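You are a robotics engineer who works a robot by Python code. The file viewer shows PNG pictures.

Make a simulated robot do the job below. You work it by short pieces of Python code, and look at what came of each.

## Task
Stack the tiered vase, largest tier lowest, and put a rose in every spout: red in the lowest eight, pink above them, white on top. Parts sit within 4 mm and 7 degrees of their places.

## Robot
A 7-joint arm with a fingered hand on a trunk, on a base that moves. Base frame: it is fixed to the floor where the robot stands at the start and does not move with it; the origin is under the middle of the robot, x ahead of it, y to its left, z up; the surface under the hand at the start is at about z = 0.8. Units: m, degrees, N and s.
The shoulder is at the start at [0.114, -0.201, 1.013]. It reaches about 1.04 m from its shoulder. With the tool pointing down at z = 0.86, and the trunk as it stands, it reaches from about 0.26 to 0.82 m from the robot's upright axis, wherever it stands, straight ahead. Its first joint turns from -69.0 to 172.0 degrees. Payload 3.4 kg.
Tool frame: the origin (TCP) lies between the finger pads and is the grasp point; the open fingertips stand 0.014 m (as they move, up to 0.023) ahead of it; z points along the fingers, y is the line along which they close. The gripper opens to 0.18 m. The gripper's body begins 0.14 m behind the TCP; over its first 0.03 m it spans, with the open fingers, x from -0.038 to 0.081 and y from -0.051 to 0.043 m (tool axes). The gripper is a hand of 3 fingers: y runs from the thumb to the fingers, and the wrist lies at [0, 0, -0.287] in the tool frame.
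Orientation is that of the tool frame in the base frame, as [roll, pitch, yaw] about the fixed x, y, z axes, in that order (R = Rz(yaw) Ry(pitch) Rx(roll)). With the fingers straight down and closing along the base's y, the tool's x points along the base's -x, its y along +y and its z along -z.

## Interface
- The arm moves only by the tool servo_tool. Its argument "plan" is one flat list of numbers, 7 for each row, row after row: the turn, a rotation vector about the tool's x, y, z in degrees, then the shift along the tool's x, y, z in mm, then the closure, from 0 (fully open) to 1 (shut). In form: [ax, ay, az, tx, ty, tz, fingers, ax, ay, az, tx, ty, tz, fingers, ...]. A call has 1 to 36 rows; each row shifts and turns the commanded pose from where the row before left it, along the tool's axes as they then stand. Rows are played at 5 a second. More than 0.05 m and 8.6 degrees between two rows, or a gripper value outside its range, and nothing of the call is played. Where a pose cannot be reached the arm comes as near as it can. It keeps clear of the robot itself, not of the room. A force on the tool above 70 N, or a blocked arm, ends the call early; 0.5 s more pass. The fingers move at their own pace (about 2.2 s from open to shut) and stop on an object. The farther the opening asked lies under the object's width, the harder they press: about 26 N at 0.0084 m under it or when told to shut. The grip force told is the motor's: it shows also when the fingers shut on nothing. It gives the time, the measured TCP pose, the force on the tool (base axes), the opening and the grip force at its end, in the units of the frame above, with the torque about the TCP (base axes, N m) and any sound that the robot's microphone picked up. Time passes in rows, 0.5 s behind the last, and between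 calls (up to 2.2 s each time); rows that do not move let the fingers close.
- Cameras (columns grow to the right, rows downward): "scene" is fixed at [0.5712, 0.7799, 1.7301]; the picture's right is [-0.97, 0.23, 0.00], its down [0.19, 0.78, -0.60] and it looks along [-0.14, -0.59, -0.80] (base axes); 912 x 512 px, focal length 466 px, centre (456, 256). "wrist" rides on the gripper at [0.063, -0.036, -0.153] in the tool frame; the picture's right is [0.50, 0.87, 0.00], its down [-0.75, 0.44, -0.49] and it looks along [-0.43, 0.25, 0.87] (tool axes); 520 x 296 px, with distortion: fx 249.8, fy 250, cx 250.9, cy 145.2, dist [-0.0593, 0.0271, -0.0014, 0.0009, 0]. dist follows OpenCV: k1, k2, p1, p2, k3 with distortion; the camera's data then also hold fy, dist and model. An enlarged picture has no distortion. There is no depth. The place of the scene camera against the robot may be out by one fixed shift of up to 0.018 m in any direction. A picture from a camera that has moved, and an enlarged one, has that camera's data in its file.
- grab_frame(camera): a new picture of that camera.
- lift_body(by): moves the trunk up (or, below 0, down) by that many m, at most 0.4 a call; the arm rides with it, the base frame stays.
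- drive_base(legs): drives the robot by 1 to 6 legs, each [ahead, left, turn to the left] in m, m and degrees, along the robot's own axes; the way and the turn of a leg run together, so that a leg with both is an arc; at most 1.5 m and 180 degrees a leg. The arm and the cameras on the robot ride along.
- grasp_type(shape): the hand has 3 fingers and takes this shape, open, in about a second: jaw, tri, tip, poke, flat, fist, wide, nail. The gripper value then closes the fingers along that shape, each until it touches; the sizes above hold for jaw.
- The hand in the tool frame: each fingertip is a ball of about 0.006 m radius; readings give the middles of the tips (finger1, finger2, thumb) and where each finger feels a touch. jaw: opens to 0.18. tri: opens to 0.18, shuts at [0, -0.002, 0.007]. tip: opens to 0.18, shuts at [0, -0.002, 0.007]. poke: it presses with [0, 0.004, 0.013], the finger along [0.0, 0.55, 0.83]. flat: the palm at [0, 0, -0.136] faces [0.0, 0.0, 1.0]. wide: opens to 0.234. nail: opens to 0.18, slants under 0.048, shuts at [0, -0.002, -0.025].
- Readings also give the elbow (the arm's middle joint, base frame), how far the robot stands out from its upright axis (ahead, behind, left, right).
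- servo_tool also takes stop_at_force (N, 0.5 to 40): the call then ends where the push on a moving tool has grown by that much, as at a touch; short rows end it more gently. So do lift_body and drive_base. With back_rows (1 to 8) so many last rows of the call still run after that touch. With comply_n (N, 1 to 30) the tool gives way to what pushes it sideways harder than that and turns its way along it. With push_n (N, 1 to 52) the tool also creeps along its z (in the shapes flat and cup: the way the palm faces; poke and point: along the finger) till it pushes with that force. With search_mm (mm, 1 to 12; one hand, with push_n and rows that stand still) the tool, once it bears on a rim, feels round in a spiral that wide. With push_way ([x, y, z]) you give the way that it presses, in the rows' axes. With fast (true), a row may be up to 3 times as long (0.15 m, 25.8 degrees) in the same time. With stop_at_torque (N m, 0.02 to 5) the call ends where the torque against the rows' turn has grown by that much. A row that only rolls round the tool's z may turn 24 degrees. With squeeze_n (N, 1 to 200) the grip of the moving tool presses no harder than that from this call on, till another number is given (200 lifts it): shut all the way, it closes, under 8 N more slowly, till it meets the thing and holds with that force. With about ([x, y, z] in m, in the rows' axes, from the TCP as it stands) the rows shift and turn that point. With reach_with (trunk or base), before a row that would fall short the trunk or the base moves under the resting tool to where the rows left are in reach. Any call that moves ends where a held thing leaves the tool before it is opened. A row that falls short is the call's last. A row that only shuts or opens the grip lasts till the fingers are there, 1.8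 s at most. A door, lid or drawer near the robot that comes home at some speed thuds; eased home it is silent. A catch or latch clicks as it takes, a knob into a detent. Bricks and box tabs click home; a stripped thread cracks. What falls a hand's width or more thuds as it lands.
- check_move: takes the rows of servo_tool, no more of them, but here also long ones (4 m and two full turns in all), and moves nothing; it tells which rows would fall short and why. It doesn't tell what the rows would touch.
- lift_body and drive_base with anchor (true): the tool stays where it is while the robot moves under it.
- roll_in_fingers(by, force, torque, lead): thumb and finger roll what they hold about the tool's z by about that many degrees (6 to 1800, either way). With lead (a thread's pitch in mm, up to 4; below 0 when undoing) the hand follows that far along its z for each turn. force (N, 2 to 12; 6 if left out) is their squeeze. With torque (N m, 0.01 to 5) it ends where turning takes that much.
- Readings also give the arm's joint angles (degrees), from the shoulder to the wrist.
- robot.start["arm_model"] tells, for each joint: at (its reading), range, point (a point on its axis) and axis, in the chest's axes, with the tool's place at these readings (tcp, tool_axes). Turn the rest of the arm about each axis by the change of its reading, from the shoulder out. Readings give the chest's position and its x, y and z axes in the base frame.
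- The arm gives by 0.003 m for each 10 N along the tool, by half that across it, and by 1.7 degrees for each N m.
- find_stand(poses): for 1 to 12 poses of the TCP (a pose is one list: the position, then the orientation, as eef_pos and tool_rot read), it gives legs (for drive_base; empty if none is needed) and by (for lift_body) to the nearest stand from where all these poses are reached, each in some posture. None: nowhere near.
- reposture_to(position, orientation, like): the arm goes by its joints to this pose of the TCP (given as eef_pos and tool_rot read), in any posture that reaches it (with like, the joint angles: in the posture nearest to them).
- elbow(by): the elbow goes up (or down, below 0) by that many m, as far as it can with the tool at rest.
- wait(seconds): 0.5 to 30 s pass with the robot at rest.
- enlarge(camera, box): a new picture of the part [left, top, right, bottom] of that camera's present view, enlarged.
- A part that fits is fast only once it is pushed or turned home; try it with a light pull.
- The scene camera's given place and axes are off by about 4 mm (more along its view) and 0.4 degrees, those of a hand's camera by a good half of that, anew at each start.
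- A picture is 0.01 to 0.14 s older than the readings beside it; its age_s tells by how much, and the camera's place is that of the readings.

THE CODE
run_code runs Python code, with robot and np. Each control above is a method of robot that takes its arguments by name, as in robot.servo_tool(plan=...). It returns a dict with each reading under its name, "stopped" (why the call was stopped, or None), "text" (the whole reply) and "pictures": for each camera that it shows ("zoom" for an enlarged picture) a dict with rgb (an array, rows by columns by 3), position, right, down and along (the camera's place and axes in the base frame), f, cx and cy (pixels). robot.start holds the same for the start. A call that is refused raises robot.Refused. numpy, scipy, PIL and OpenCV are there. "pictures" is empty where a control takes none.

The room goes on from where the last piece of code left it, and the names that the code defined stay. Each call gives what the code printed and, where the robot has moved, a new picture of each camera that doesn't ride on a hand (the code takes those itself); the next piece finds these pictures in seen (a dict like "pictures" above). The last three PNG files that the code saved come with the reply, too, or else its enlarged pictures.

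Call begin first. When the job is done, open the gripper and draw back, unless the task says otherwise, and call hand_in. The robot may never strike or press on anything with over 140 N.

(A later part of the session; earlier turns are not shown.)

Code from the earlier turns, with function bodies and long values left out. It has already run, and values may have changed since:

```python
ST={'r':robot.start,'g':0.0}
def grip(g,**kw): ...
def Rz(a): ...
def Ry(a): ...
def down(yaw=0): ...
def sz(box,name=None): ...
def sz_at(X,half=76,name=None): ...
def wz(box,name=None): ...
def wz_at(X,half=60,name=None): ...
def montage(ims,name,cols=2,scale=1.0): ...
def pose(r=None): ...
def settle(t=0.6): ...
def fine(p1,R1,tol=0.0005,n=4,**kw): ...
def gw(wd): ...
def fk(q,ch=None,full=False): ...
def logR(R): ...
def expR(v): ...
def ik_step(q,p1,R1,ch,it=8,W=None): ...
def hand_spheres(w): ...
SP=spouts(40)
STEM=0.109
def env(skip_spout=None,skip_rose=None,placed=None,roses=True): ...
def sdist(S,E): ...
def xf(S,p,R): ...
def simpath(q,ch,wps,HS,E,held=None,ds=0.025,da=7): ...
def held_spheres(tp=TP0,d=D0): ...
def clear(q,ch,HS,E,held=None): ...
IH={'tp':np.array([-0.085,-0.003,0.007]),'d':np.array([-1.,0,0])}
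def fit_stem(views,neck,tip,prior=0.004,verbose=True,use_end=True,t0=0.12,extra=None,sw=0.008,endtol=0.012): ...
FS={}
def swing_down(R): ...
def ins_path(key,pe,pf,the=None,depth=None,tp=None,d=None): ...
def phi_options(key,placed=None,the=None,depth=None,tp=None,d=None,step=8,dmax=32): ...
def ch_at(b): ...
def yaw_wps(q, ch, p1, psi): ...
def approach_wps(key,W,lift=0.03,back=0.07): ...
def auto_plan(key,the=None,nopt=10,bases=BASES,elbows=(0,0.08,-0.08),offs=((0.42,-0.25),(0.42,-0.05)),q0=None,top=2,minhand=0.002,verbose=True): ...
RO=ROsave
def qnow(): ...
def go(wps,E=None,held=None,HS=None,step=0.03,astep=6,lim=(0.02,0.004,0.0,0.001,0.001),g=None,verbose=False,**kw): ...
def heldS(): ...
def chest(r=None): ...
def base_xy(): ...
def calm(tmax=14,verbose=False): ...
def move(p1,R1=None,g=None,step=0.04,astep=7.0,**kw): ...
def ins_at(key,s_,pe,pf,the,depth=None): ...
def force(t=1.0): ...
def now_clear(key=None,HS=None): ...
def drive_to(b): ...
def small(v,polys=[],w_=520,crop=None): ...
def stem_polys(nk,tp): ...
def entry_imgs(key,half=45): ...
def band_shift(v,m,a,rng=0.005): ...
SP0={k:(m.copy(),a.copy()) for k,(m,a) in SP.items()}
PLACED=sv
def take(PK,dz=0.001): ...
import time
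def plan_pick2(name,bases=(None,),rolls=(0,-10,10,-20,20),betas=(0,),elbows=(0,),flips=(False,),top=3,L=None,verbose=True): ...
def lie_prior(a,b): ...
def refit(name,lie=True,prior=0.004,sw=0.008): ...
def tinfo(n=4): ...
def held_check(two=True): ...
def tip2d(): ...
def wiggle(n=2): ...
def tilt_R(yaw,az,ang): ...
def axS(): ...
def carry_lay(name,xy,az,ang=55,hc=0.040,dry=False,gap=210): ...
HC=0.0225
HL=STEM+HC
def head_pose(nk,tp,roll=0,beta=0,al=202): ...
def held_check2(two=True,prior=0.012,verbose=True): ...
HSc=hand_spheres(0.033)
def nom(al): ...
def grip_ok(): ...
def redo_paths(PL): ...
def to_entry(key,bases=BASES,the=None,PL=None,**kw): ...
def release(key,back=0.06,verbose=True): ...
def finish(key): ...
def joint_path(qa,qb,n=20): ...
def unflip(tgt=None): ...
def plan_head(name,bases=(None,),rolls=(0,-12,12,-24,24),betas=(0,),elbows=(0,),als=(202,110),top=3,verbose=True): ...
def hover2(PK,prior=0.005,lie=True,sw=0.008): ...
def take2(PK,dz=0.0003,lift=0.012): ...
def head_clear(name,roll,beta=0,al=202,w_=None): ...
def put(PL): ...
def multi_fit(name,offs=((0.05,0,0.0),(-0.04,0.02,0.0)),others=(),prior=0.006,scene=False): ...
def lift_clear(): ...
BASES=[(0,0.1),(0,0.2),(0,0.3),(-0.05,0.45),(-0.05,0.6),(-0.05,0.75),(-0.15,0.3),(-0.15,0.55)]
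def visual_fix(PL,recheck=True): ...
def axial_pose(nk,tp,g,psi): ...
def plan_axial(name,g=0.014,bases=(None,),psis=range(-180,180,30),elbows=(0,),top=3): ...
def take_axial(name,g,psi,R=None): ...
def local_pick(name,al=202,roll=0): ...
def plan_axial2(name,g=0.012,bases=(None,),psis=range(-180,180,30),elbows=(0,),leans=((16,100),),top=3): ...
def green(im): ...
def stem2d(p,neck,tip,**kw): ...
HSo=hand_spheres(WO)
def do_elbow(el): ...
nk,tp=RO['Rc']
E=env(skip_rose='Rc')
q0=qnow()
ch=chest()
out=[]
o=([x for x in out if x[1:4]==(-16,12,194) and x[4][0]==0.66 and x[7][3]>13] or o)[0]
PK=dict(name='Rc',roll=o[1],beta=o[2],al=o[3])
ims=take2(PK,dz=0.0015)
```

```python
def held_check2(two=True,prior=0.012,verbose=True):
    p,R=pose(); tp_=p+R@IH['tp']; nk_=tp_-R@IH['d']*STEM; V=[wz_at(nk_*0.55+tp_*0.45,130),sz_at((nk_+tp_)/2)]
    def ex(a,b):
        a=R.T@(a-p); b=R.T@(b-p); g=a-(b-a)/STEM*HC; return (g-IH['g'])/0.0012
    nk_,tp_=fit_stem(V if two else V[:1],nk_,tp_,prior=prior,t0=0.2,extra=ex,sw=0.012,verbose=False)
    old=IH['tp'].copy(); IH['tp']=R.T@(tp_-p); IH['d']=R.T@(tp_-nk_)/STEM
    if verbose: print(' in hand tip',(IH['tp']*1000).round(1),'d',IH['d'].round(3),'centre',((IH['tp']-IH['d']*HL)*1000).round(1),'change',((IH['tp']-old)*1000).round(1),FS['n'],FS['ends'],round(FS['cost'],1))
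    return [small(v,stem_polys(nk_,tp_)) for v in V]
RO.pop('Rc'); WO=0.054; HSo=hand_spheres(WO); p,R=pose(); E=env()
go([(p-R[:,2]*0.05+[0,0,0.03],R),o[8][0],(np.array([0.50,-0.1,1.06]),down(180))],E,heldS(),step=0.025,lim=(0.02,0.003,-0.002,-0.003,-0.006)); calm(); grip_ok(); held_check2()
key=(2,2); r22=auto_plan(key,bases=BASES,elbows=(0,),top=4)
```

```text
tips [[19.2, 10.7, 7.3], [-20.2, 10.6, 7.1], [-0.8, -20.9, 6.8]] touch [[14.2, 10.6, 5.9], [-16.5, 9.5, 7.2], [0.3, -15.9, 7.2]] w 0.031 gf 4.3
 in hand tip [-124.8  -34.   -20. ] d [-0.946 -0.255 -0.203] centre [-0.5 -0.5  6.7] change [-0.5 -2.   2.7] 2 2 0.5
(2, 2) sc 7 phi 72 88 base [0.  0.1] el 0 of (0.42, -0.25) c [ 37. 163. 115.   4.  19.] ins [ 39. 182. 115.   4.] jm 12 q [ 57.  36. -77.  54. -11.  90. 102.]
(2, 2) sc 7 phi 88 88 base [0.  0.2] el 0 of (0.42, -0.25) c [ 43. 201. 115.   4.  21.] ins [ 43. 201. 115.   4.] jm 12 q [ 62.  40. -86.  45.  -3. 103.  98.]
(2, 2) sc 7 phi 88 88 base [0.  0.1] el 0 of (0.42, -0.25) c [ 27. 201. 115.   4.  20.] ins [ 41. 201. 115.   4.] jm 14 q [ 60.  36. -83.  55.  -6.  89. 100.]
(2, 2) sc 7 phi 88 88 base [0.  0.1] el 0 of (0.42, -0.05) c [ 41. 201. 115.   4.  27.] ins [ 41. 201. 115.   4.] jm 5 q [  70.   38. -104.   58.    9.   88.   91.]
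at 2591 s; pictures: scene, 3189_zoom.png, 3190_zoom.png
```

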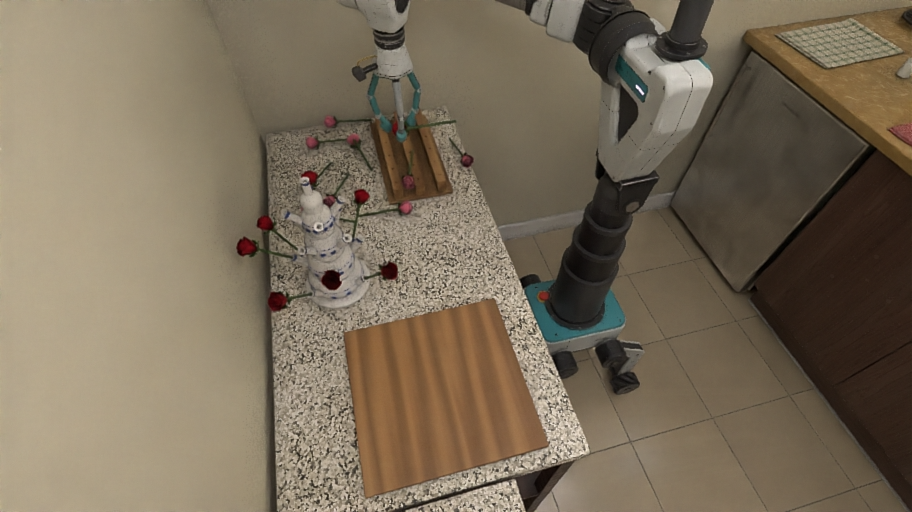

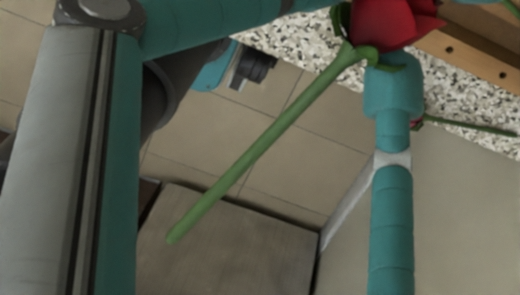

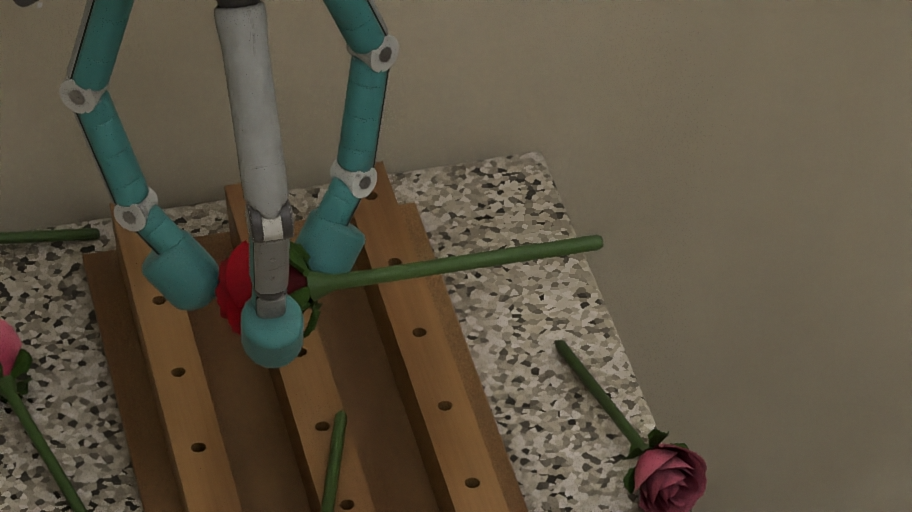

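```python
def nomb(al,be):
    R=Ry(be)@Rz(180-al); d=R.T@np.array([-1.,0,0]); return np.array([0,0,0.007])+d*HL,d
IHs=dict(IH)
for be in (0,-12,-20):
    IH['tp'],IH['d']=nomb(200,be); print(be,IH['d'].round(2)); auto_plan(key,bases=BASES,elbows=(0,),top=3)
IH.update(IHs)
```

```text
0 [-0.94 -0.34  0.  ]
(2, 2) sc 22 phi 64 80 base [0.  0.1] el 0 of (0.42, -0.05) c [ 87. 173. 153.  22.  19.] ins [ 87. 189. 153.  22.] jm 9 q [ 61.  41. -73.  63. -24.  82. 107.]
(2, 2) sc 18 phi 56 56 base [0.  0.1] el 0 of (0.42, -0.05) c [ 61. 128. 181.  20.  14.] ins [ 61. 128. 181.  20.] jm 7 q [ 77.  25. -83.  37. -35. 106. 106.]
(2, 2) sc 14 phi 88 88 base [0.  0.2] el 0 of (0.42, -0.25) c [ 60. 235. 131.  28.  25.] ins [ 60. 235. 131.  28.] jm 14 q [ 63.  52. -86.  64.  -7.  85.  95.]
-12 [-0.92 -0.33  0.21]
(2, 2) sc 22 phi 56 72 base [0.  0.1] el 0 of (0.42, -0.05) c [108. 192. 174.  33.  20.] ins [108. 203. 174.  33.] jm 9 q [ 68.  45. -75.  71. -35.  76. 116.]
(2, 2) sc 22 phi 56 72 base [0.  0.2] el 0 of (0.42, -0.05) c [114. 192. 174.  33.  20.] ins [114. 203. 174.  33.] jm 9 q [ 69.  51. -78.  65. -31.  86. 109.]
(2, 2) sc 14 phi 80 80 base [0.  0.2] el 0 of (0.42, -0.25) c [115. 238. 165.  37.  35.] ins [128. 238. 165.  37.] jm 15 q [ 69.  57. -85.  72. -20.  77. 104.]
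-20 [-0.88 -0.32  0.34]
(2, 2) sc 14 phi 72 88 base [0.  0.2] el 0 of (0.42, -0.25) c [113. 255. 168.  49.  34.] ins [113. 255. 168.  49.] jm 15 q [ 63.  66. -80.  87. -21.  60. 107.]
(2, 2) sc 14 phi 72 72 base [0.  0.2] el 0 of (0.42, -0.25) c [121. 239. 182.  44.  34.] ins [142. 239. 182.  44.] jm 15 q [ 75.  58. -84.  75. -32.  75. 112.]
(2, 2) sc 14 phi 64 80 base [0.  0.2] el 0 of (0.42, -0.25) c [131. 248. 174.  45.  29.] ins [144. 248. 174.  45.] jm 14 q [ 68.  62. -80.  81. -28.  68. 111.]
at 2591 s; pictures: none, as the robot has not moved
```

```python
def set_down(name,xy,az):
    d=np.array([np.cos(np.radians(az))*0.9936,np.sin(np.radians(az))*0.9936,-0.113]); C=np.r_[xy,0.8185]
    zt=np.array([0,0,-1.]); zt-=d*(zt@d); zt/=np.linalg.norm(zt); e1=IH['d']; e3=np.array([0,0,1.])-e1*e1[2]; e3/=np.linalg.norm(e3)
    R=np.c_[d,np.cross(zt,d),zt]@np.c_[e1,np.cross(e3,e1),e3].T; p=C-R@(IH['tp']-IH['d']*HL)
    go([(p+[0,0,0.10],R),(p+[0,0,0.008],R)],env(),heldS(),step=0.025); calm(); move(p,R,step=0.002,stop_at_force=2); calm()
    RO[name]=(C+d*HC,C+d*HL); grip(gw(WO)); settle(0.8); move(p-R[:,2]*0.05,R,step=0.01); calm()
def local_pick(name,al=202,roll=0,beta=0):
    PK=dict(name=name,roll=roll,beta=beta,al=al); nk,tp=RO[name]; pg,Rg=head_pose(nk,tp,roll,beta,al)
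    grip(gw(WO),squeeze_n=6); go([(pg-Rg[:,2]*0.055,Rg)],env(skip_rose=name),HS=HSo); calm(); ims=refit(name)
    if FS['n']<2 or FS['ends']<1 or FS['cost']>5: montage(ims,'a.png'); raise RuntimeError('fit doubtful')
    return ims+take2(PK,dz=0.0)
drive_to((0,0.2)); set_down('Rc',np.array([0.47,0.0]),175); ims=local_pick('Rc',beta=-10); montage(ims,'a.png')
```

```text
base [-0.0011, 0.1918, -0.5] None
stem neck [ 0.4463 -0.0022  0.8157] tip [0.3388 0.0112 0.8031] az 172.9 el -6.6 views [(40, 5.2, True), (40, 4.8, True)] cost 1.7 moved [-1.  -0.2 -0.5]
 tips [[19.4, 11.1, 7.4], [-20.2, 11.4, 7.0], [0.2, -19.8, 6.3]] touch [[15.0, 9.4, 7.6], [-15.6, 10.1, 7.0], [-0.6, -16.0, 7.9]] w 0.0324 gf 6.1
 tips [[18.8, 12.5, 6.9], [-20.0, 11.8, 6.6], [0.0, -19.1, 6.3]] touch [[15.2, 9.8, 7.9], [-16.2, 11.0, 7.6], [-1.2, -14.6, 8.0]] w 0.0322 gf 5.7
 in hand tip [-121.7  -46.2   29. ] d [-0.917 -0.361  0.168] centre [-1.1  1.3  6.8] change [-1.9  1.4 -0.9] 2 2 2.1
at 2661 s; pictures: scene, a.png
```

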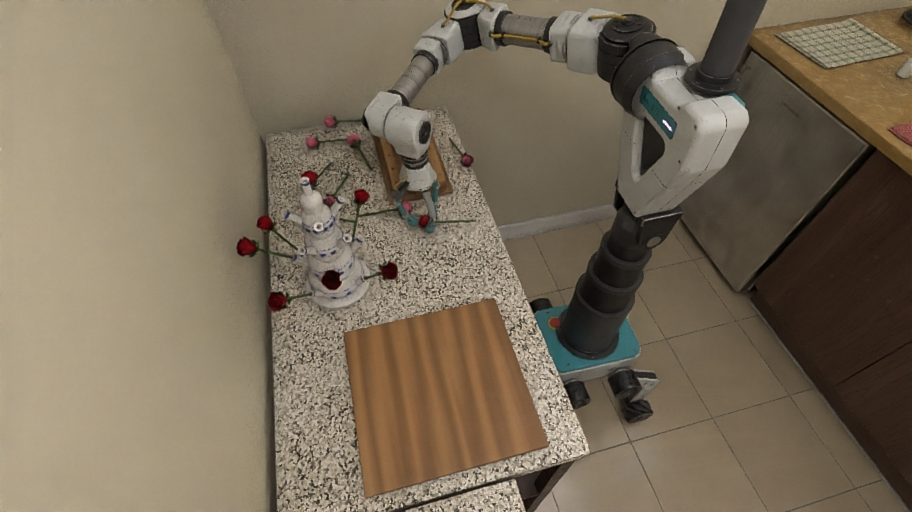

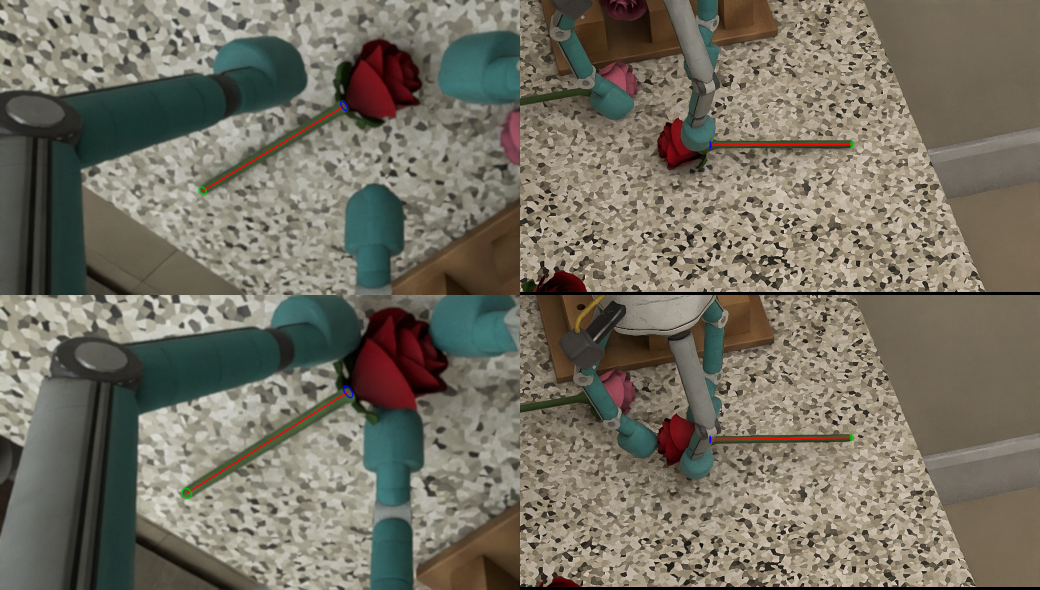

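```python
def visual_fix(PL):
    key=PL['key']; old=(IH['tp'].copy(),IH['d'].copy()); held_check2(prior=0.003); w_=0.6 if FS['n']==2 else 0.35
    IH['tp']=old[0]*(1-w_)+IH['tp']*w_; d=old[1]*(1-w_)+IH['d']*w_; IH['d']=d/np.linalg.norm(d)
    p,R=pose(); m,a=SP[key]; tp_=p+R@IH['tp']
    z=wz_at((m+tp_)/2,45); bs=band_shift(z,m,a)
    if bs and bs[1]>0.6 and np.linalg.norm(bs[2])<0.0035:
        dm=bs[0]*0.7; dm=dm-a*(dm@a); SP[key]=(m+dm,a)
    print(' mouth shift',None if not bs else ((bs[2]*1000).round(1),round(bs[1],2)))
    p1,R1=ins_at(key,0.005,PL['pe'],PL['pf'],PL['the']); move(p1,R1,step=0.002,astep=1); calm()
RO.pop('Rc'); lift_clear(); key=(2,2); PL=to_entry(key,bases=[None,(0,0.1),(0,0.3),(-0.05,0.45),(-0.1,0.2)],elbows=(0,)); visual_fix(PL); ims=PL['ims']+entry_imgs(key); montage(ims,'a.png')
```

```text
lift c [150. 314.  70.  49.  59.] jm 15
(2, 2) sc 35 phi 80 80 base [-0.    0.19] el 0 of (0.42, -0.25) c [109. 237. 161.  36.  34.] ins [120. 237. 161.  36.] jm 15 q [ 68.  54. -84.  70. -20.  79. 102.]
 tips [[18.7, 10.9, 7.3], [-19.7, 10.7, 7.6], [-0.4, -20.2, 7.6]] touch [[15.4, 9.0, 7.6], [-16.6, 10.0, 7.2], [-1.2, -15.6, 7.8]] w 0.0321 gf 4.3
 tips [[18.7, 10.9, 7.3], [-19.7, 10.7, 7.6], [-0.3, -20.7, 7.5]] touch [[14.6, 9.0, 8.7], [-16.1, 10.4, 7.4], [-1.4, -15.8, 7.8]] w 0.0321 gf 4.5
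 in hand tip [-120.8  -46.6   29.3] d [-0.917 -0.358  0.173] centre [-0.2  0.5  6.6] change [ 0.9 -0.4  0.3] 2 1 0.3
 in hand tip [-121.   -45.9   29.3] d [-0.92  -0.349  0.176] centre [ 0.1 -0.   6.1] change [-0.2  0.7 -0. ] 2 2 1.9
 clear [141. 263. 193.  58.] q [ 66.2  57.1 -81.6  80.9 -22.1  71.4 106.8]
 in hand tip [-121.2  -45.9   28.9] d [-0.92  -0.354  0.17 ] centre [-0.3  0.6  6.6] change [-0.2 -0.  -0.3] 2 2 0.6
 mouth shift (array([-0.2,  1.4]), 0.48)
at 2703 s; pictures: scene, a.png
```

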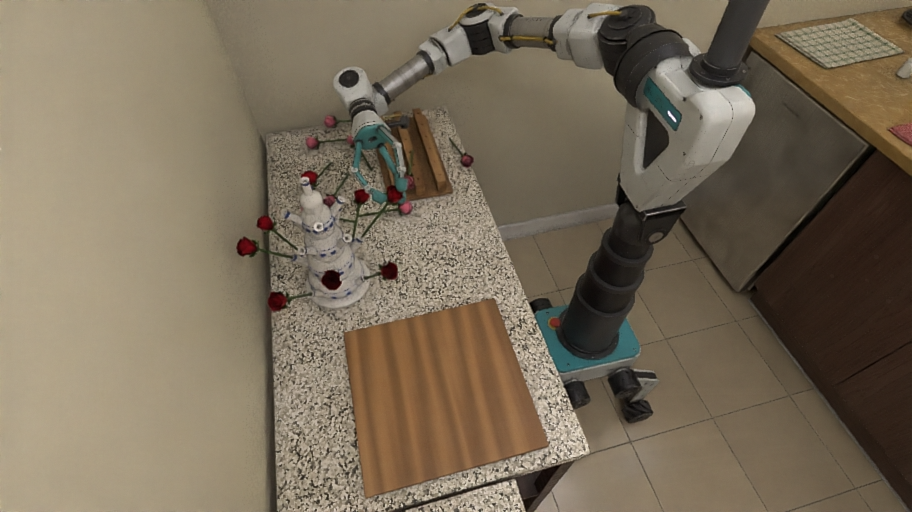

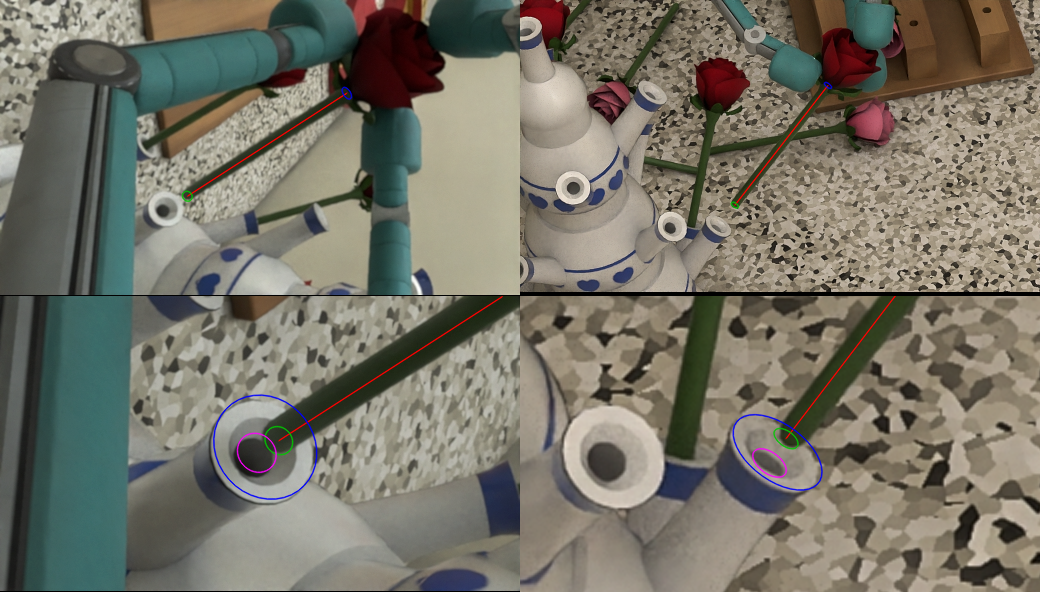

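```python
put(PL); print(list(PLACED),list(RO))
```

```text
bottom at 32.5 axial 2.05 lateral 0.31 clear [122. 239. 166.  35.]
 placed: views 2 off axis 4.3 deg tilt 43.7
 retreat c [ 101.  171.  157.   56. 1000.] jm 18
[(2, 0), (1, 3), (2, 3), (1, 2), (1, 0), (1, 1), (2, 1), (2, 2)] ['Pa', 'Pb', 'Pc', 'W', 'Pd', 'Pe', 'Pf', 'Pg', 'Ph']
at 2740 s; pictures: scene, a.png
```

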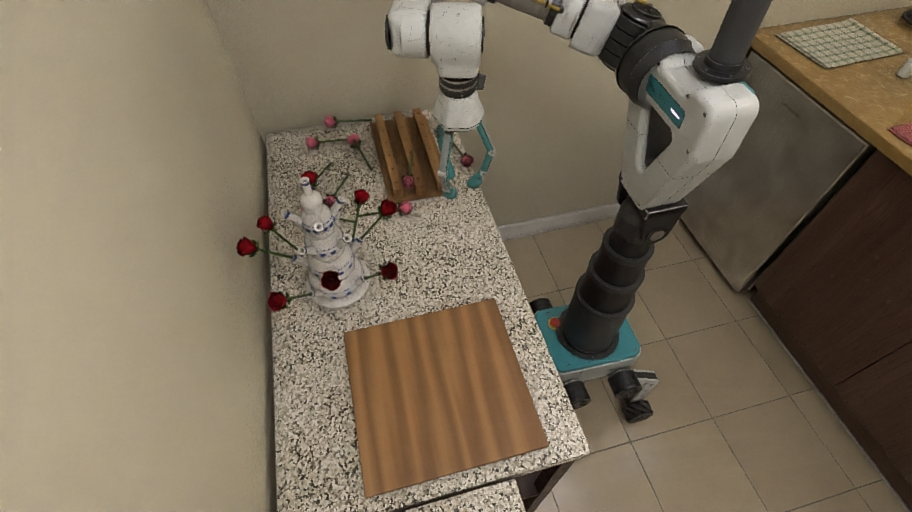

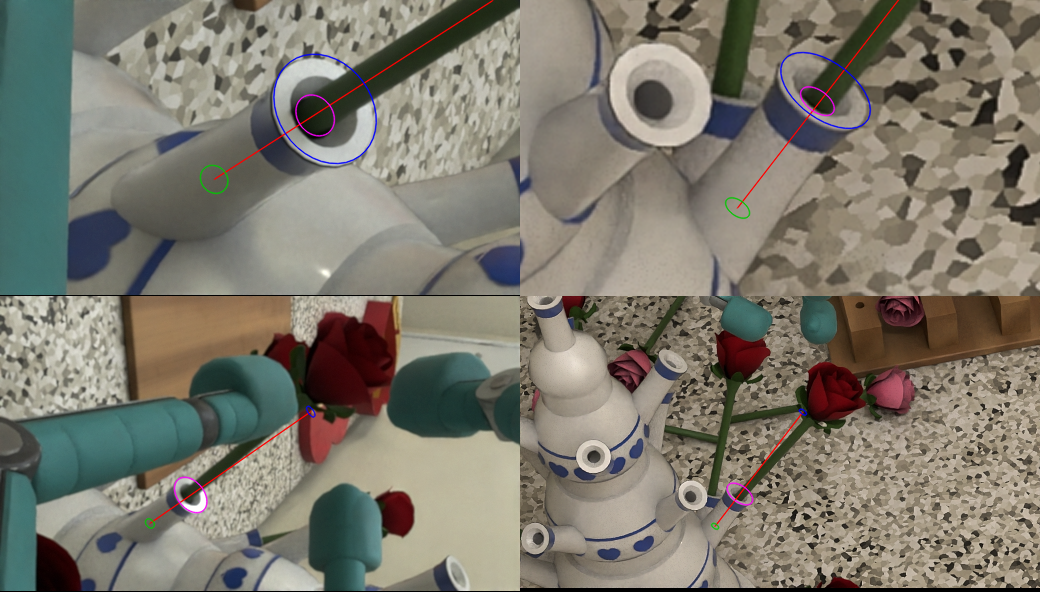

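```python
t0=time.time(); PP={}
for n_ in ('Pb','Pc','Pa','W'):
    PP[n_]=plan_head(n_,bases=(None,(0,0.1),(0,0.3)),rolls=(0,-10,10,18),betas=(0,-8,8),als=(202,110),top=3)
print(time.time()-t0)
```

```text
Pb sc 16 al 110 roll 10 beta 0 base [-0.    0.19] el 0 c [82. 66.  7. 21.] jm 21 q [ 78.  32. -87.  31. -84.  68.  -8.]
Pb sc 16 al 110 roll 10 beta 0 base [0.  0.1] el 0 c [82. 66.  7. 21.] jm 21 q [ 79.  28. -88.  38. -88.  67.   4.]
Pb sc 15 al 110 roll 10 beta 8 base [-0.    0.19] el 0 c [75. 78.  6. 19.] jm 21 q [ 77.  39. -88.  48. -90.  59.   3.]
Pc sc 11 al 110 roll 10 beta 8 base [0.  0.1] el 0 c [80. 80.  4.  5.] jm 20 q [ 76.  30. -84.  32. -78.  80. -86.]
Pc sc 11 al 110 roll 10 beta 8 base [-0.    0.19] el 0 c [114.  80.   4.   5.] jm 13 q [  76.   29.  -84.   15.  -76.   84. -102.]
Pc sc 10 al 110 roll 0 beta 8 base [-0.    0.19] el 0 c [123. 111.   5.   4.] jm 20 q [ 75.  42. -85.  45. -81.  71. -87.]
Pa sc 16 al 110 roll 0 beta 0 base [0.  0.1] el 0 c [102. 298.   7.  28.] jm 17 q [  76.   44.  -89.   88.  -96.   84. -151.]
Pa sc 16 al 110 roll 0 beta 0 base [-0.    0.19] el 0 c [115. 298.   7.  28.] jm 11 q [  76.   53.  -89.   86.  -95.   83. -161.]
Pa sc 15 al 110 roll 0 beta -8 base [-0.    0.19] el 0 c [126. 325.   8.  31.] jm 16 q [  75.   57.  -89.   95. -101.   77. -156.]
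W sc 16 al 110 roll -10 beta 0 base [-0.    0.19] el 0 c [129.  77.   6.  27.] jm 20 q [ 77.  39. -85.  34. -87.  65. -87.]
W sc 15 al 110 roll 0 beta 0 base [0.  0.1] el 0 c [60. 50. 10. 29.] jm 18 q [ 78.  26. -85.  20. -84.  75. -90.]
W sc 15 al 110 roll -10 beta 0 base [0.  0.1] el 0 c [60. 77.  6. 27.] jm 20 q [ 78.  37. -87.  45. -93.  65. -72.]
10.137889862060547
at 2740 s; pictures: none, as the robot has not moved
```

```python
PK=plan_head('Pb',bases=(None,),rolls=(6,10,14),betas=(0,-4),als=(106,),top=3)[0]
ims=hover2(PK); ims+=refit('Pc'); print(head_clear('Pb',PK['roll'],PK['beta'],PK['al']),now_clear(HS=HSo)); montage(ims,'a.png')
```

```text
Pb sc 16 al 106 roll 10 beta 0 base [-0.    0.19] el 0 c [82. 66.  7. 18.] jm 21 q [ 78.  32. -87.  31. -84.  68.  -4.]
Pb sc 16 al 106 roll 6 beta 0 base [-0.    0.19] el 0 c [69. 64.  9. 12.] jm 21 q [ 79.  30. -89.  31. -87.  69.  -1.]
Pb sc 15 al 106 roll 10 beta -4 base [-0.    0.19] el 0 c [87. 60.  8. 19.] jm 15 q [ 78.  25. -87.  17. -81.  74. -12.]
stem neck [ 0.7391 -0.113   0.8153] tip [ 0.6398 -0.0698  0.8026] az 156.5 el -6.7 views [(40, 4.6, True), (18, 4.8, True)] cost 4.9 moved [ 4.7 16.9 -1.7]
stem neck [ 0.6912 -0.1663  0.8151] tip [ 0.6419 -0.2627  0.8029] az -117.1 el -6.5 views [(39, 5.3, True), (40, 4.8, True)] cost 2.8 moved [ 0.2 -5.9 -1.1]
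{'wall': 66, 'table': 4, 'vase': 35, 'Pc': 7} [128.  76.  63.  37.]
at 2760 s; pictures: scene, a.png
```

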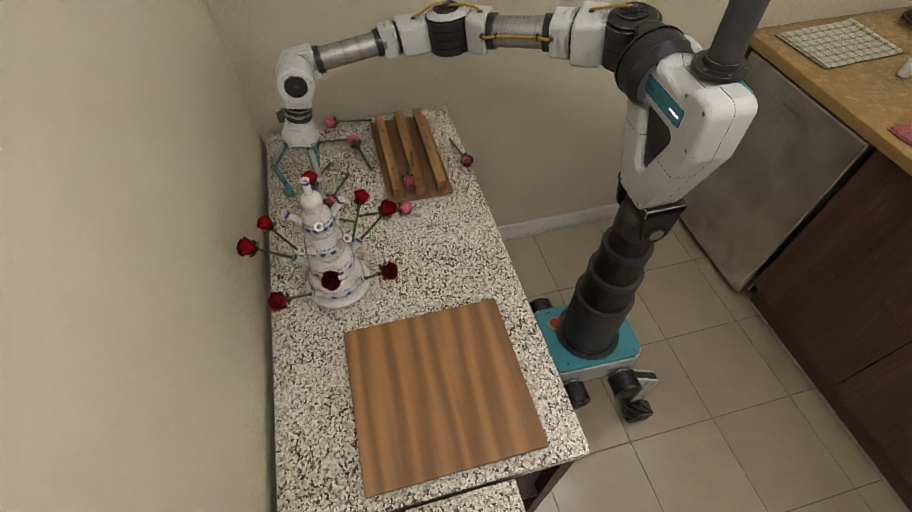

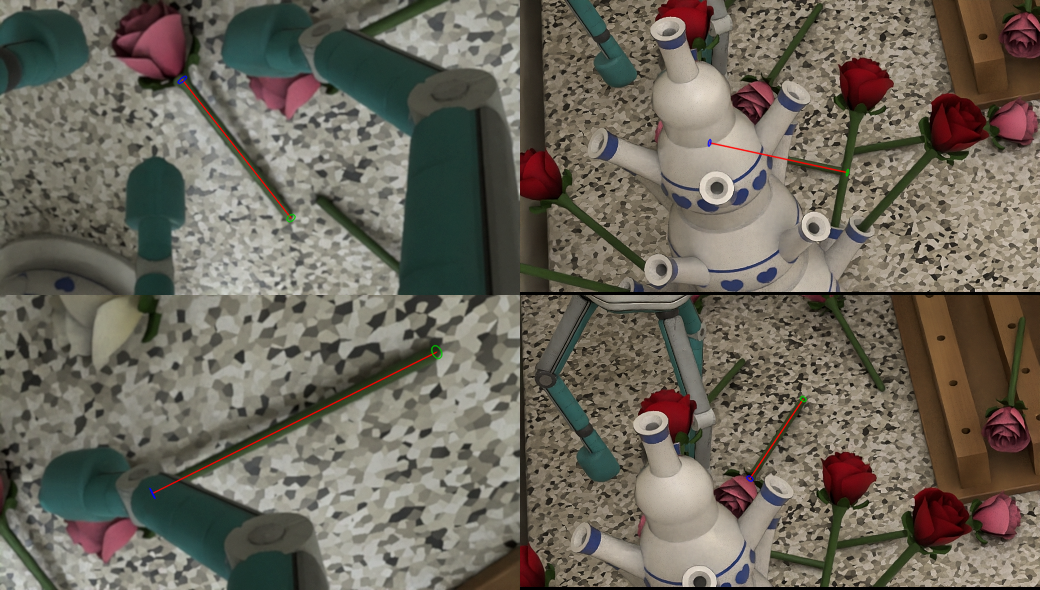

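```python
refit('Pb'); refit('Pc'); print(head_clear('Pb',PK['roll'],PK['beta'],PK['al'])); ims=take2(PK,dz=0.0); montage(ims,'a.png')
```

```text
stem neck [ 0.7392 -0.113   0.8153] tip [ 0.6399 -0.0699  0.8026] az 156.5 el -6.7 views [(40, 4.6, True), (18, 4.7, True)] cost 2.0 moved [ 0.1 -0.  -0. ]
stem neck [ 0.6912 -0.1665  0.8151] tip [ 0.6418 -0.2629  0.8028] az -117.2 el -6.5 views [(39, 5.2, True), (40, 4.8, True)] cost 0.5 moved [-0.1 -0.2 -0. ]
{'wall': 66, 'table': 4, 'vase': 35, 'Pc': 7}
 tips [[19.1, 11.2, 6.9], [-18.9, 11.1, 7.0], [0.7, -20.4, 6.9]] touch [[14.8, 8.6, 6.8], [-14.8, 9.1, 7.3], [-0.8, -15.6, 7.0]] w 0.032 gf 5.5
 tips [[19.1, 11.2, 6.9], [-18.9, 11.1, 7.0], [0.2, -20.9, 6.8]] touch [[15.8, 9.0, 7.3], [-14.5, 9.0, 7.6], [-1.2, -16.6, 6.9]] w 0.03 gf 5.8
 in hand tip [-30.7 130.2   4.6] d [-0.233  0.972 -0.014] centre [-0.1  2.3  6.5] change [ 5.6  4.2 -1.8] 2 2 3.1
at 2787 s; pictures: scene, a.png
```

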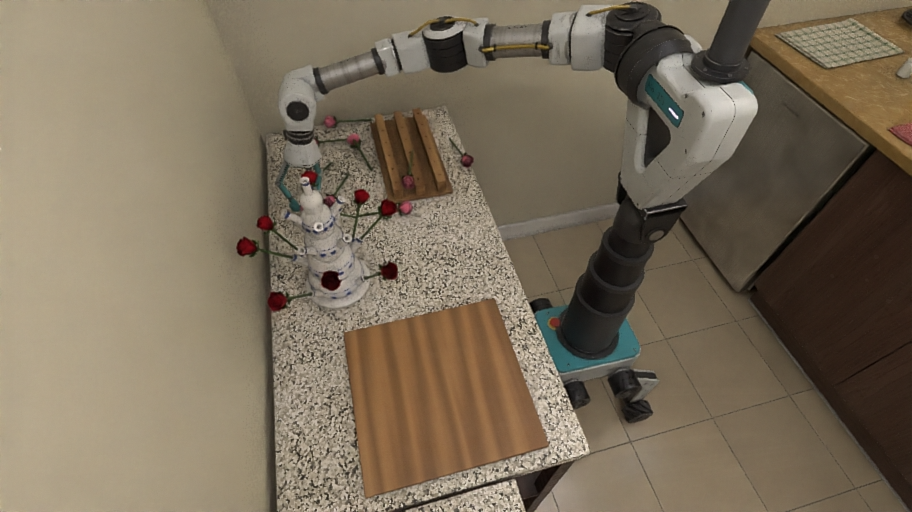

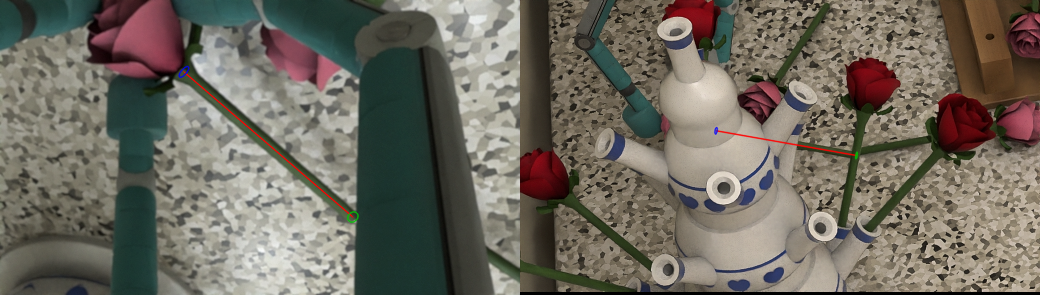

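```python
RO.pop('Pb'); lift_clear(); calm(); grip_ok(); print(qnow())
set_down('Pb',np.array([0.44,0.0]),150); ims=local_pick('Pb',beta=-8); montage(ims,'a.png')
```

```text
lift c [114.  71.  58.  20.  41.] jm 15
 tips [[19.0, 10.6, 8.7], [-18.9, 11.1, 7.0], [0.2, -20.9, 6.8]] touch [[14.7, 9.2, 6.5], [-15.0, 9.3, 8.0], [-1.2, -17.0, 7.2]] w 0.0293 gf 5.5
[ 99.7  58.9 -82.9 104.3 -82.9 102.4 -17. ]
stem neck [0.4197 0.0093 0.8155] tip [0.328  0.0668 0.803 ] az 147.9 el -6.6 views [(40, 5.1, True), (40, 4.7, True)] cost 0.9 moved [ 1.1  1.5 -0.7]
 tips [[18.9, 11.1, 6.9], [-19.4, 10.7, 7.0], [0.2, -20.2, 7.0]] touch [[14.8, 9.6, 6.8], [-16.4, 10.0, 7.0], [-0.7, -15.8, 8.4]] w 0.0327 gf 4.7
 tips [[19.1, 11.3, 7.2], [-20.1, 10.2, 6.8], [0.4, -20.7, 7.2]] touch [[14.8, 10.0, 8.0], [-16.1, 9.8, 7.2], [-1.0, -16.0, 8.0]] w 0.0327 gf 4.2
 in hand tip [-121.1  -46.7   25.8] d [-0.921 -0.36   0.146] centre [0.  0.7 6.6] change [-1.5  3.1 -0. ] 2 2 0.5
at 2847 s; pictures: scene, a.png
```

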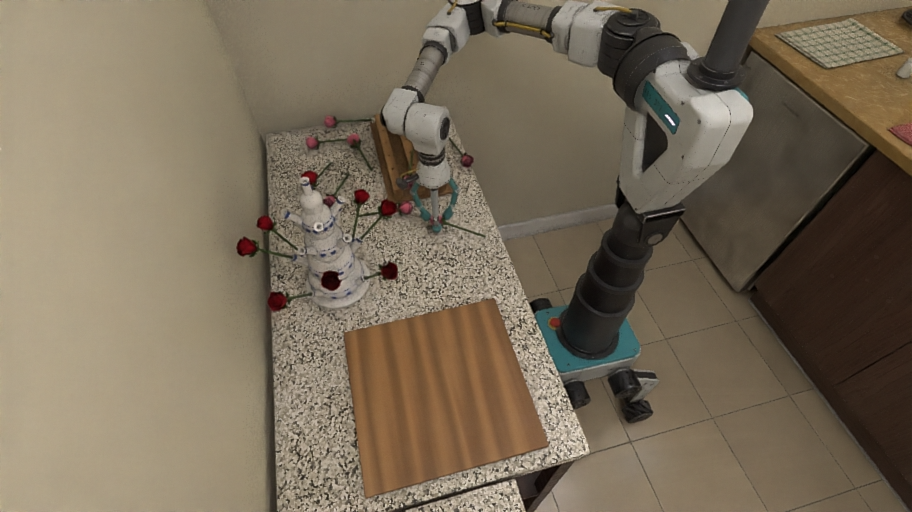

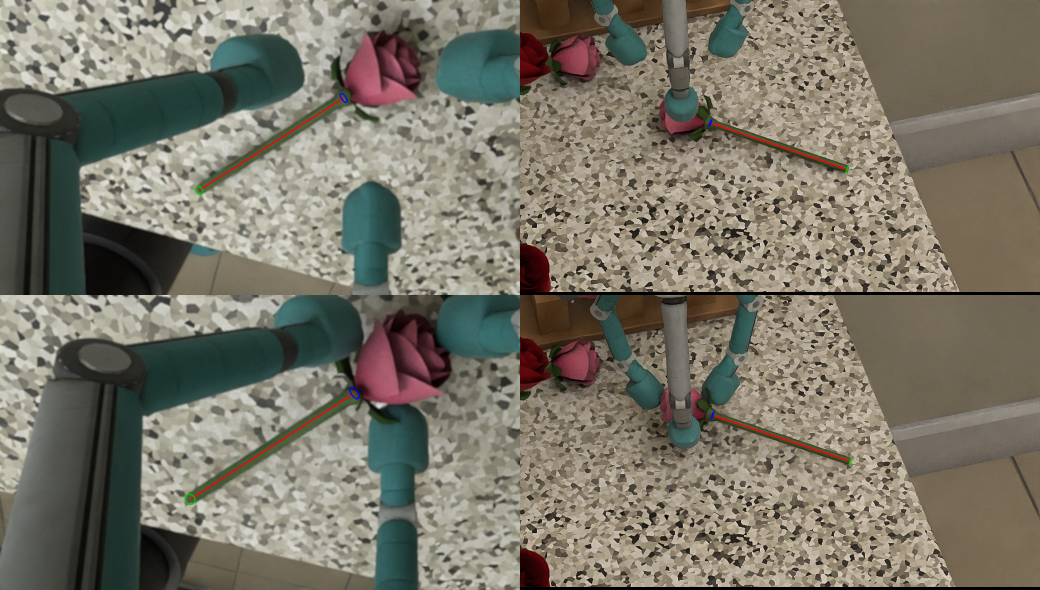

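```python
def drive_clear(q,b,HS,E,G=None,b0=None):
    b0=base_xy() if b0 is None else b0; b=np.array(b,float); d=b-b0
    if np.linalg.norm(d)<0.025: return 1.0
    mid=b0+[d[0],0] if d[0]<-0.02 else (b0+[0,d[1]] if d[0]>0.02 else (b0+b)/2); c=1.0
    for a_,b_ in ((b0,mid),(mid,b)):
        for t in np.linspace(0,1,int(np.linalg.norm(b_-a_)/0.04)+2): c=min(c,min(clear(q,ch_at(a_+(b_-a_)*t),HS,E,G)))
    return c
_drive_to=drive_to
def drive_to(b,G=None,HS=None):
    p0,R0=pose(); q,_=ik_step(qnow(),p0,R0,chest())
    if G is None and ST['g']==1.0 and ST['r']['gripper_width']>0.02: G=heldS()
    c=drive_clear(q,b,HSo if HS is None else HS,env(),G)
    if c<0.035: raise RuntimeError('drive too close %.3f'%c)
    _drive_to(b)
def plan_place(key,opts,bases,the=None,q0=None,elbows=(0,),top=4,stage_z=1.12,verbose=True,offs=None):
    q0=np.array(ST['r']['joint angles'] if q0 is None else q0,float); E=env(key); G=held_spheres(IH['tp'],IH['d']); res=[]; ch0=chest(); b0=base_xy()
    for pe,pf in opts:
        W=ins_path(key,pe,pf,the); psi=swing_down(W[0][1]); A_=approach_wps(key,W)
        for of in ((0.36,-0.25),(0.36,-0.05)):
          S0_=np.array([of[0]+b0[0]*0.5,b0[1]+of[1],stage_z])
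          for Y in yaw_wps(q0,ch0,S0_,psi):
            r0=simpath(q0,ch0,Y,HSc,E,G,ds=0.04,da=12)
            if not r0['ok']: continue
            for b in bases:
                b=b0 if b is None else np.array(b); ch=ch_at(b); q=r0['q']
                for via in (None,1):
                    AA=A_
                    if via:
                        pa,Ra=A_[0]; ps=fk(q,ch)[0]; AA=[(np.r_[(ps[:2]*0.6+pa[:2]*0.4),max(pa[2]+0.03,1.2)],Ra@expR(logR(Ra.T@Y[-1][1])*0.3))]+A_
                    r=simpath(q,ch,AA,HSc,E,G,ds=0.03,da=8)
                    if not r['ok']: continue
                    r2=simpath(r['q'],ch,W+[(W[-1][0]-W[-1][1][:,2]*0.06,W[-1][1])],HSc,E,None)
                    if not r2['ok']: continue
                    c=np.minimum(r['c'],r2['c']); jm=min(r['jm'],r2['jm'],r0['jm']+8); dc=drive_clear(q,b,HSo,E,G)
                    far=r['C'][:max(1,len(r['C'])-5)].min()
                    sc=min(c[0]-0.02,c[1],c[2]-0.005,c[3],c[4]+0.003,r0['c'].min()-0.015,jm*0.002,dc-0.03,far-0.008)+0.05*min(c[0],0.06)+0.0001*min(jm,20)-0.006*np.linalg.norm(b-b0)-0.001*bool(via)-0.00005*abs(pe-pf)-0.004*(r2['q'][1]>80)
                    if dc>0.04: res.append(dict(sc=sc,pe=pe,pf=pf,b=b,el=0,Y=Y,A=AA,W=W,c=c,c2=r2['c'],jm=jm,q=r2['q'],key=key,the=the,of=of,via=via,far=far))
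                    if far>0.04: break
    res.sort(key=lambda r:-r['sc'])
    if verbose:
        for r in res[:top]: print(key,'sc %.0f'%(r['sc']*1000),'phi',r['pe'],r['pf'],'base',r['b'].round(2),'via',r['via'],'of',r['of'],'c',(r['c']*1000).round(0),'far %.0f'%(r['far']*1000),'jm %.0f'%r['jm'],'q',r['q'].round(0))
        if not res: print(key,'no plan')
    return res
def auto_plan(key,the=None,bases=BASES,top=2,minhand=0.006,verbose=True,q0=None,nopt=14,**kw):
    o=[x for x in phi_options(key,the=the,dmax=0) if x[0]>minhand and abs(x[2])<=104]
    return plan_place(key,[(x[1],x[2]) for x in o[:nopt]],bases,the=the,q0=q0,top=top,verbose=verbose)
def to_entry(key,bases=BASES,the=None,PL=None,**kw):
    PL=PL or auto_plan(key,the=the,bases=bases,top=1,**kw)[0]; E=env(key)
    go(PL['Y'],E,heldS()); drive_to(PL['b']); grip_ok()
    go(PL['A'][:-1],E,heldS(),step=0.03,astep=6); calm(); grip_ok(); held_check2(); redo_paths(PL)
    go(PL['A'][1:],E,heldS(),step=0.012); calm(); ims=held_check2(prior=0.004); redo_paths(PL)
    go(PL['W'][:1],E,heldS(),step=0.005); calm(); fine(*PL['W'][0]); calm()
    print(' clear',now_clear(key),'q',qnow()); PL['ims']=ims; return PL
RO.pop('Pb'); lift_clear(); key=(3,0); t0=time.time(); rp=auto_plan(key,bases=[None]+BASES,top=5); print(time.time()-t0)
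```

```text
lift c [143. 329.  72.  46.  60.] jm 19
(3, 0) sc 29 phi 72 72 base [0.  0.2] via None of (0.36, -0.05) c [156.  57. 230.  29.  25.] far 65 jm 12 q [ 111.   -7. -115.   76. -132.   95.  -38.]
(3, 0) sc 29 phi 72 72 base [-0.15  0.3 ] via None of (0.36, -0.05) c [156.  57. 230.  29.  25.] far 71 jm 13 q [ 103.    0. -112.   55. -142.   77.  -54.]
(3, 0) sc 28 phi 72 72 base [0.  0.3] via None of (0.36, -0.05) c [156.  57. 230.  29.  25.] far 73 jm 12 q [ 111.    8. -114.   91. -139.   96.  -38.]
(3, 0) sc 27 phi 72 72 base [-0.    0.19] via None of (0.36, -0.05) c [156.  57. 230.  29.  25.] far 65 jm 12 q [ 111.   -8. -115.   75. -132.   95.  -38.]
(3, 0) sc 27 phi 64 64 base [-0.    0.19] via None of (0.36, -0.05) c [167.  56. 238.  28.  19.] far 63 jm 14 q [ 111.   -0. -110.   83. -133.   91.  -42.]
9.595152378082275
at 2852 s; pictures: scene
```

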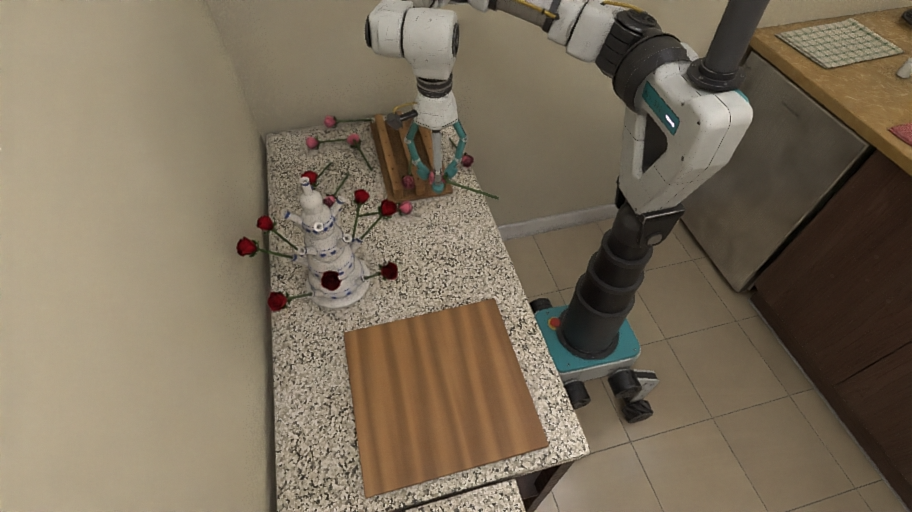

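```python
PL=to_entry(key,PL=rp[2]); visual_fix(PL); ims=PL['ims']+entry_imgs(key); montage(ims,'a.png')
```

```text
base [0.0002, 0.2923, -0.0] None
 tips [[18.9, 11.6, 6.1], [-20.1, 11.3, 6.1], [0.0, -20.9, 6.9]] touch [[14.6, 10.1, 6.8], [-15.9, 10.5, 6.7], [-1.2, -15.6, 7.8]] w 0.0333 gf 4.2
 tips [[18.9, 11.6, 6.1], [-19.7, 11.1, 7.4], [0.0, -20.9, 6.9]] touch [[14.5, 10.1, 7.2], [-14.4, 8.9, 6.8], [-1.1, -16.0, 8.0]] w 0.0327 gf 4.4
 in hand tip [-122.8  -46.2   31. ] d [-0.918 -0.358  0.17 ] centre [-2.1  1.   8.7] change [-1.7  0.5  5.2] 2 2 5.0
 in hand tip [-94.5 -46.9   4.9] d [-0.889 -0.457 -0.011] centre [22.5 13.2  6.3] change [ 28.3  -0.7 -26.1] 2 2 78.9
 clear [145.  75. 227.  26.] q [ 110.8    7.4 -122.8   88.4 -146.7   87.9  -37.7]
 in hand tip [-75.4 -71.5 -70.1] d [-0.591 -0.559 -0.582] centre [2.4 2.  6.3] change [ 19.1 -24.6 -75.1] 2 0 53.0
 mouth shift (array([-1.6,  0.7]), 0.81)
at 2912 s; pictures: scene, a.png
```

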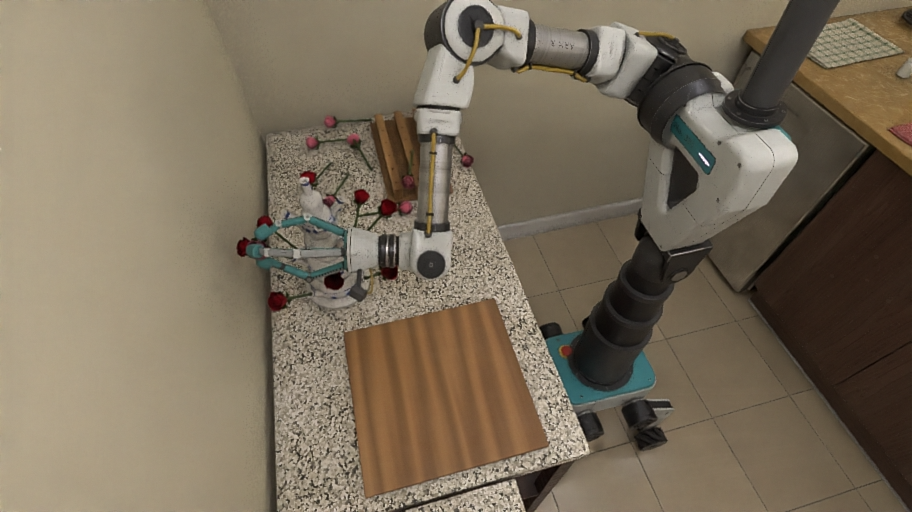

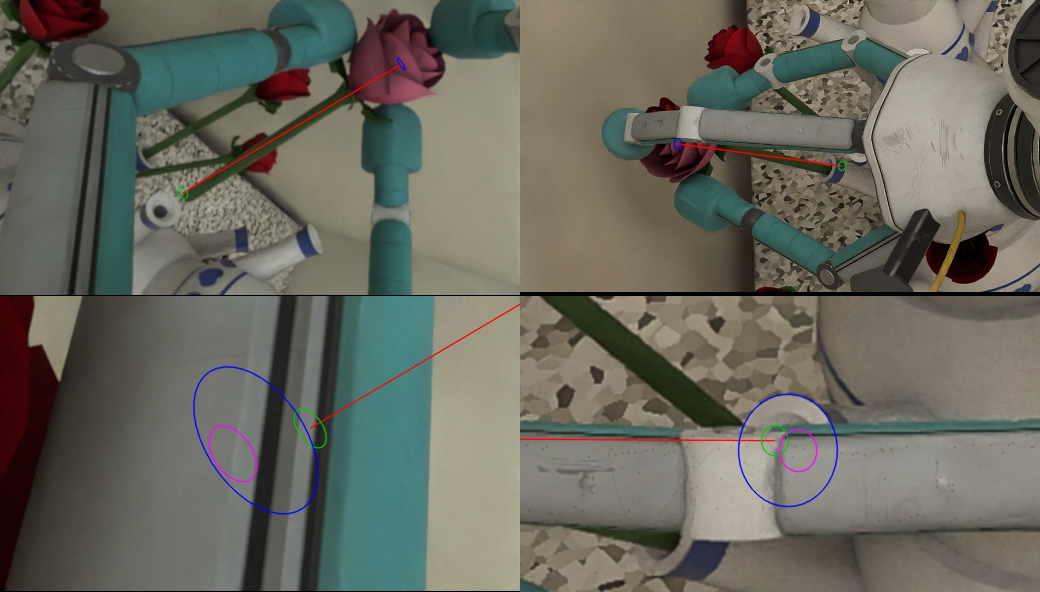

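```python
SP[key]=SP0[key]; IH['tp']=np.array([-0.1215,-0.0465,0.028]); d=IH['tp']-np.array([0,0.0005,0.007]); IH['d']=d/np.linalg.norm(d)
print(force(1.5),now_clear(),qnow()); tinfo(2)
p,R=pose(); tp_=p+R@IH['tp']; nk_=tp_-R@IH['d']*STEM; print('tip',tp_,'mouth',SP[key][0],'held clear',sdist(xf(heldS(),p,R),env()))
z=wz([60,0,460,296]); s=sz([215,190,400,320])
montage([small(z,stem_polys(nk_,tp_),w_=1000),small(s,stem_polys(nk_,tp_),w_=1000)],'a.png',cols=1)
```

```text
[0.25 0.27 3.23] [ 76.  74. 208.  -0.] [ 114.1    1.4 -142.    95.8 -163.1   88.2  -24.3]
 tips [[19.3, 10.7, 6.9], [-19.7, 12.2, 6.6], [-0.1, -20.0, 6.5]] touch [[15.5, 10.0, 8.4], [-15.0, 9.8, 7.3], [0.0, -16.3, 7.6]] w 0.0314 gf 6.1
tip [0.8009 0.1089 1.0126] mouth [0.7411 0.1591 0.997 ] held clear 0.023088132301782173
at 2915 s; pictures: scene, a.png
```

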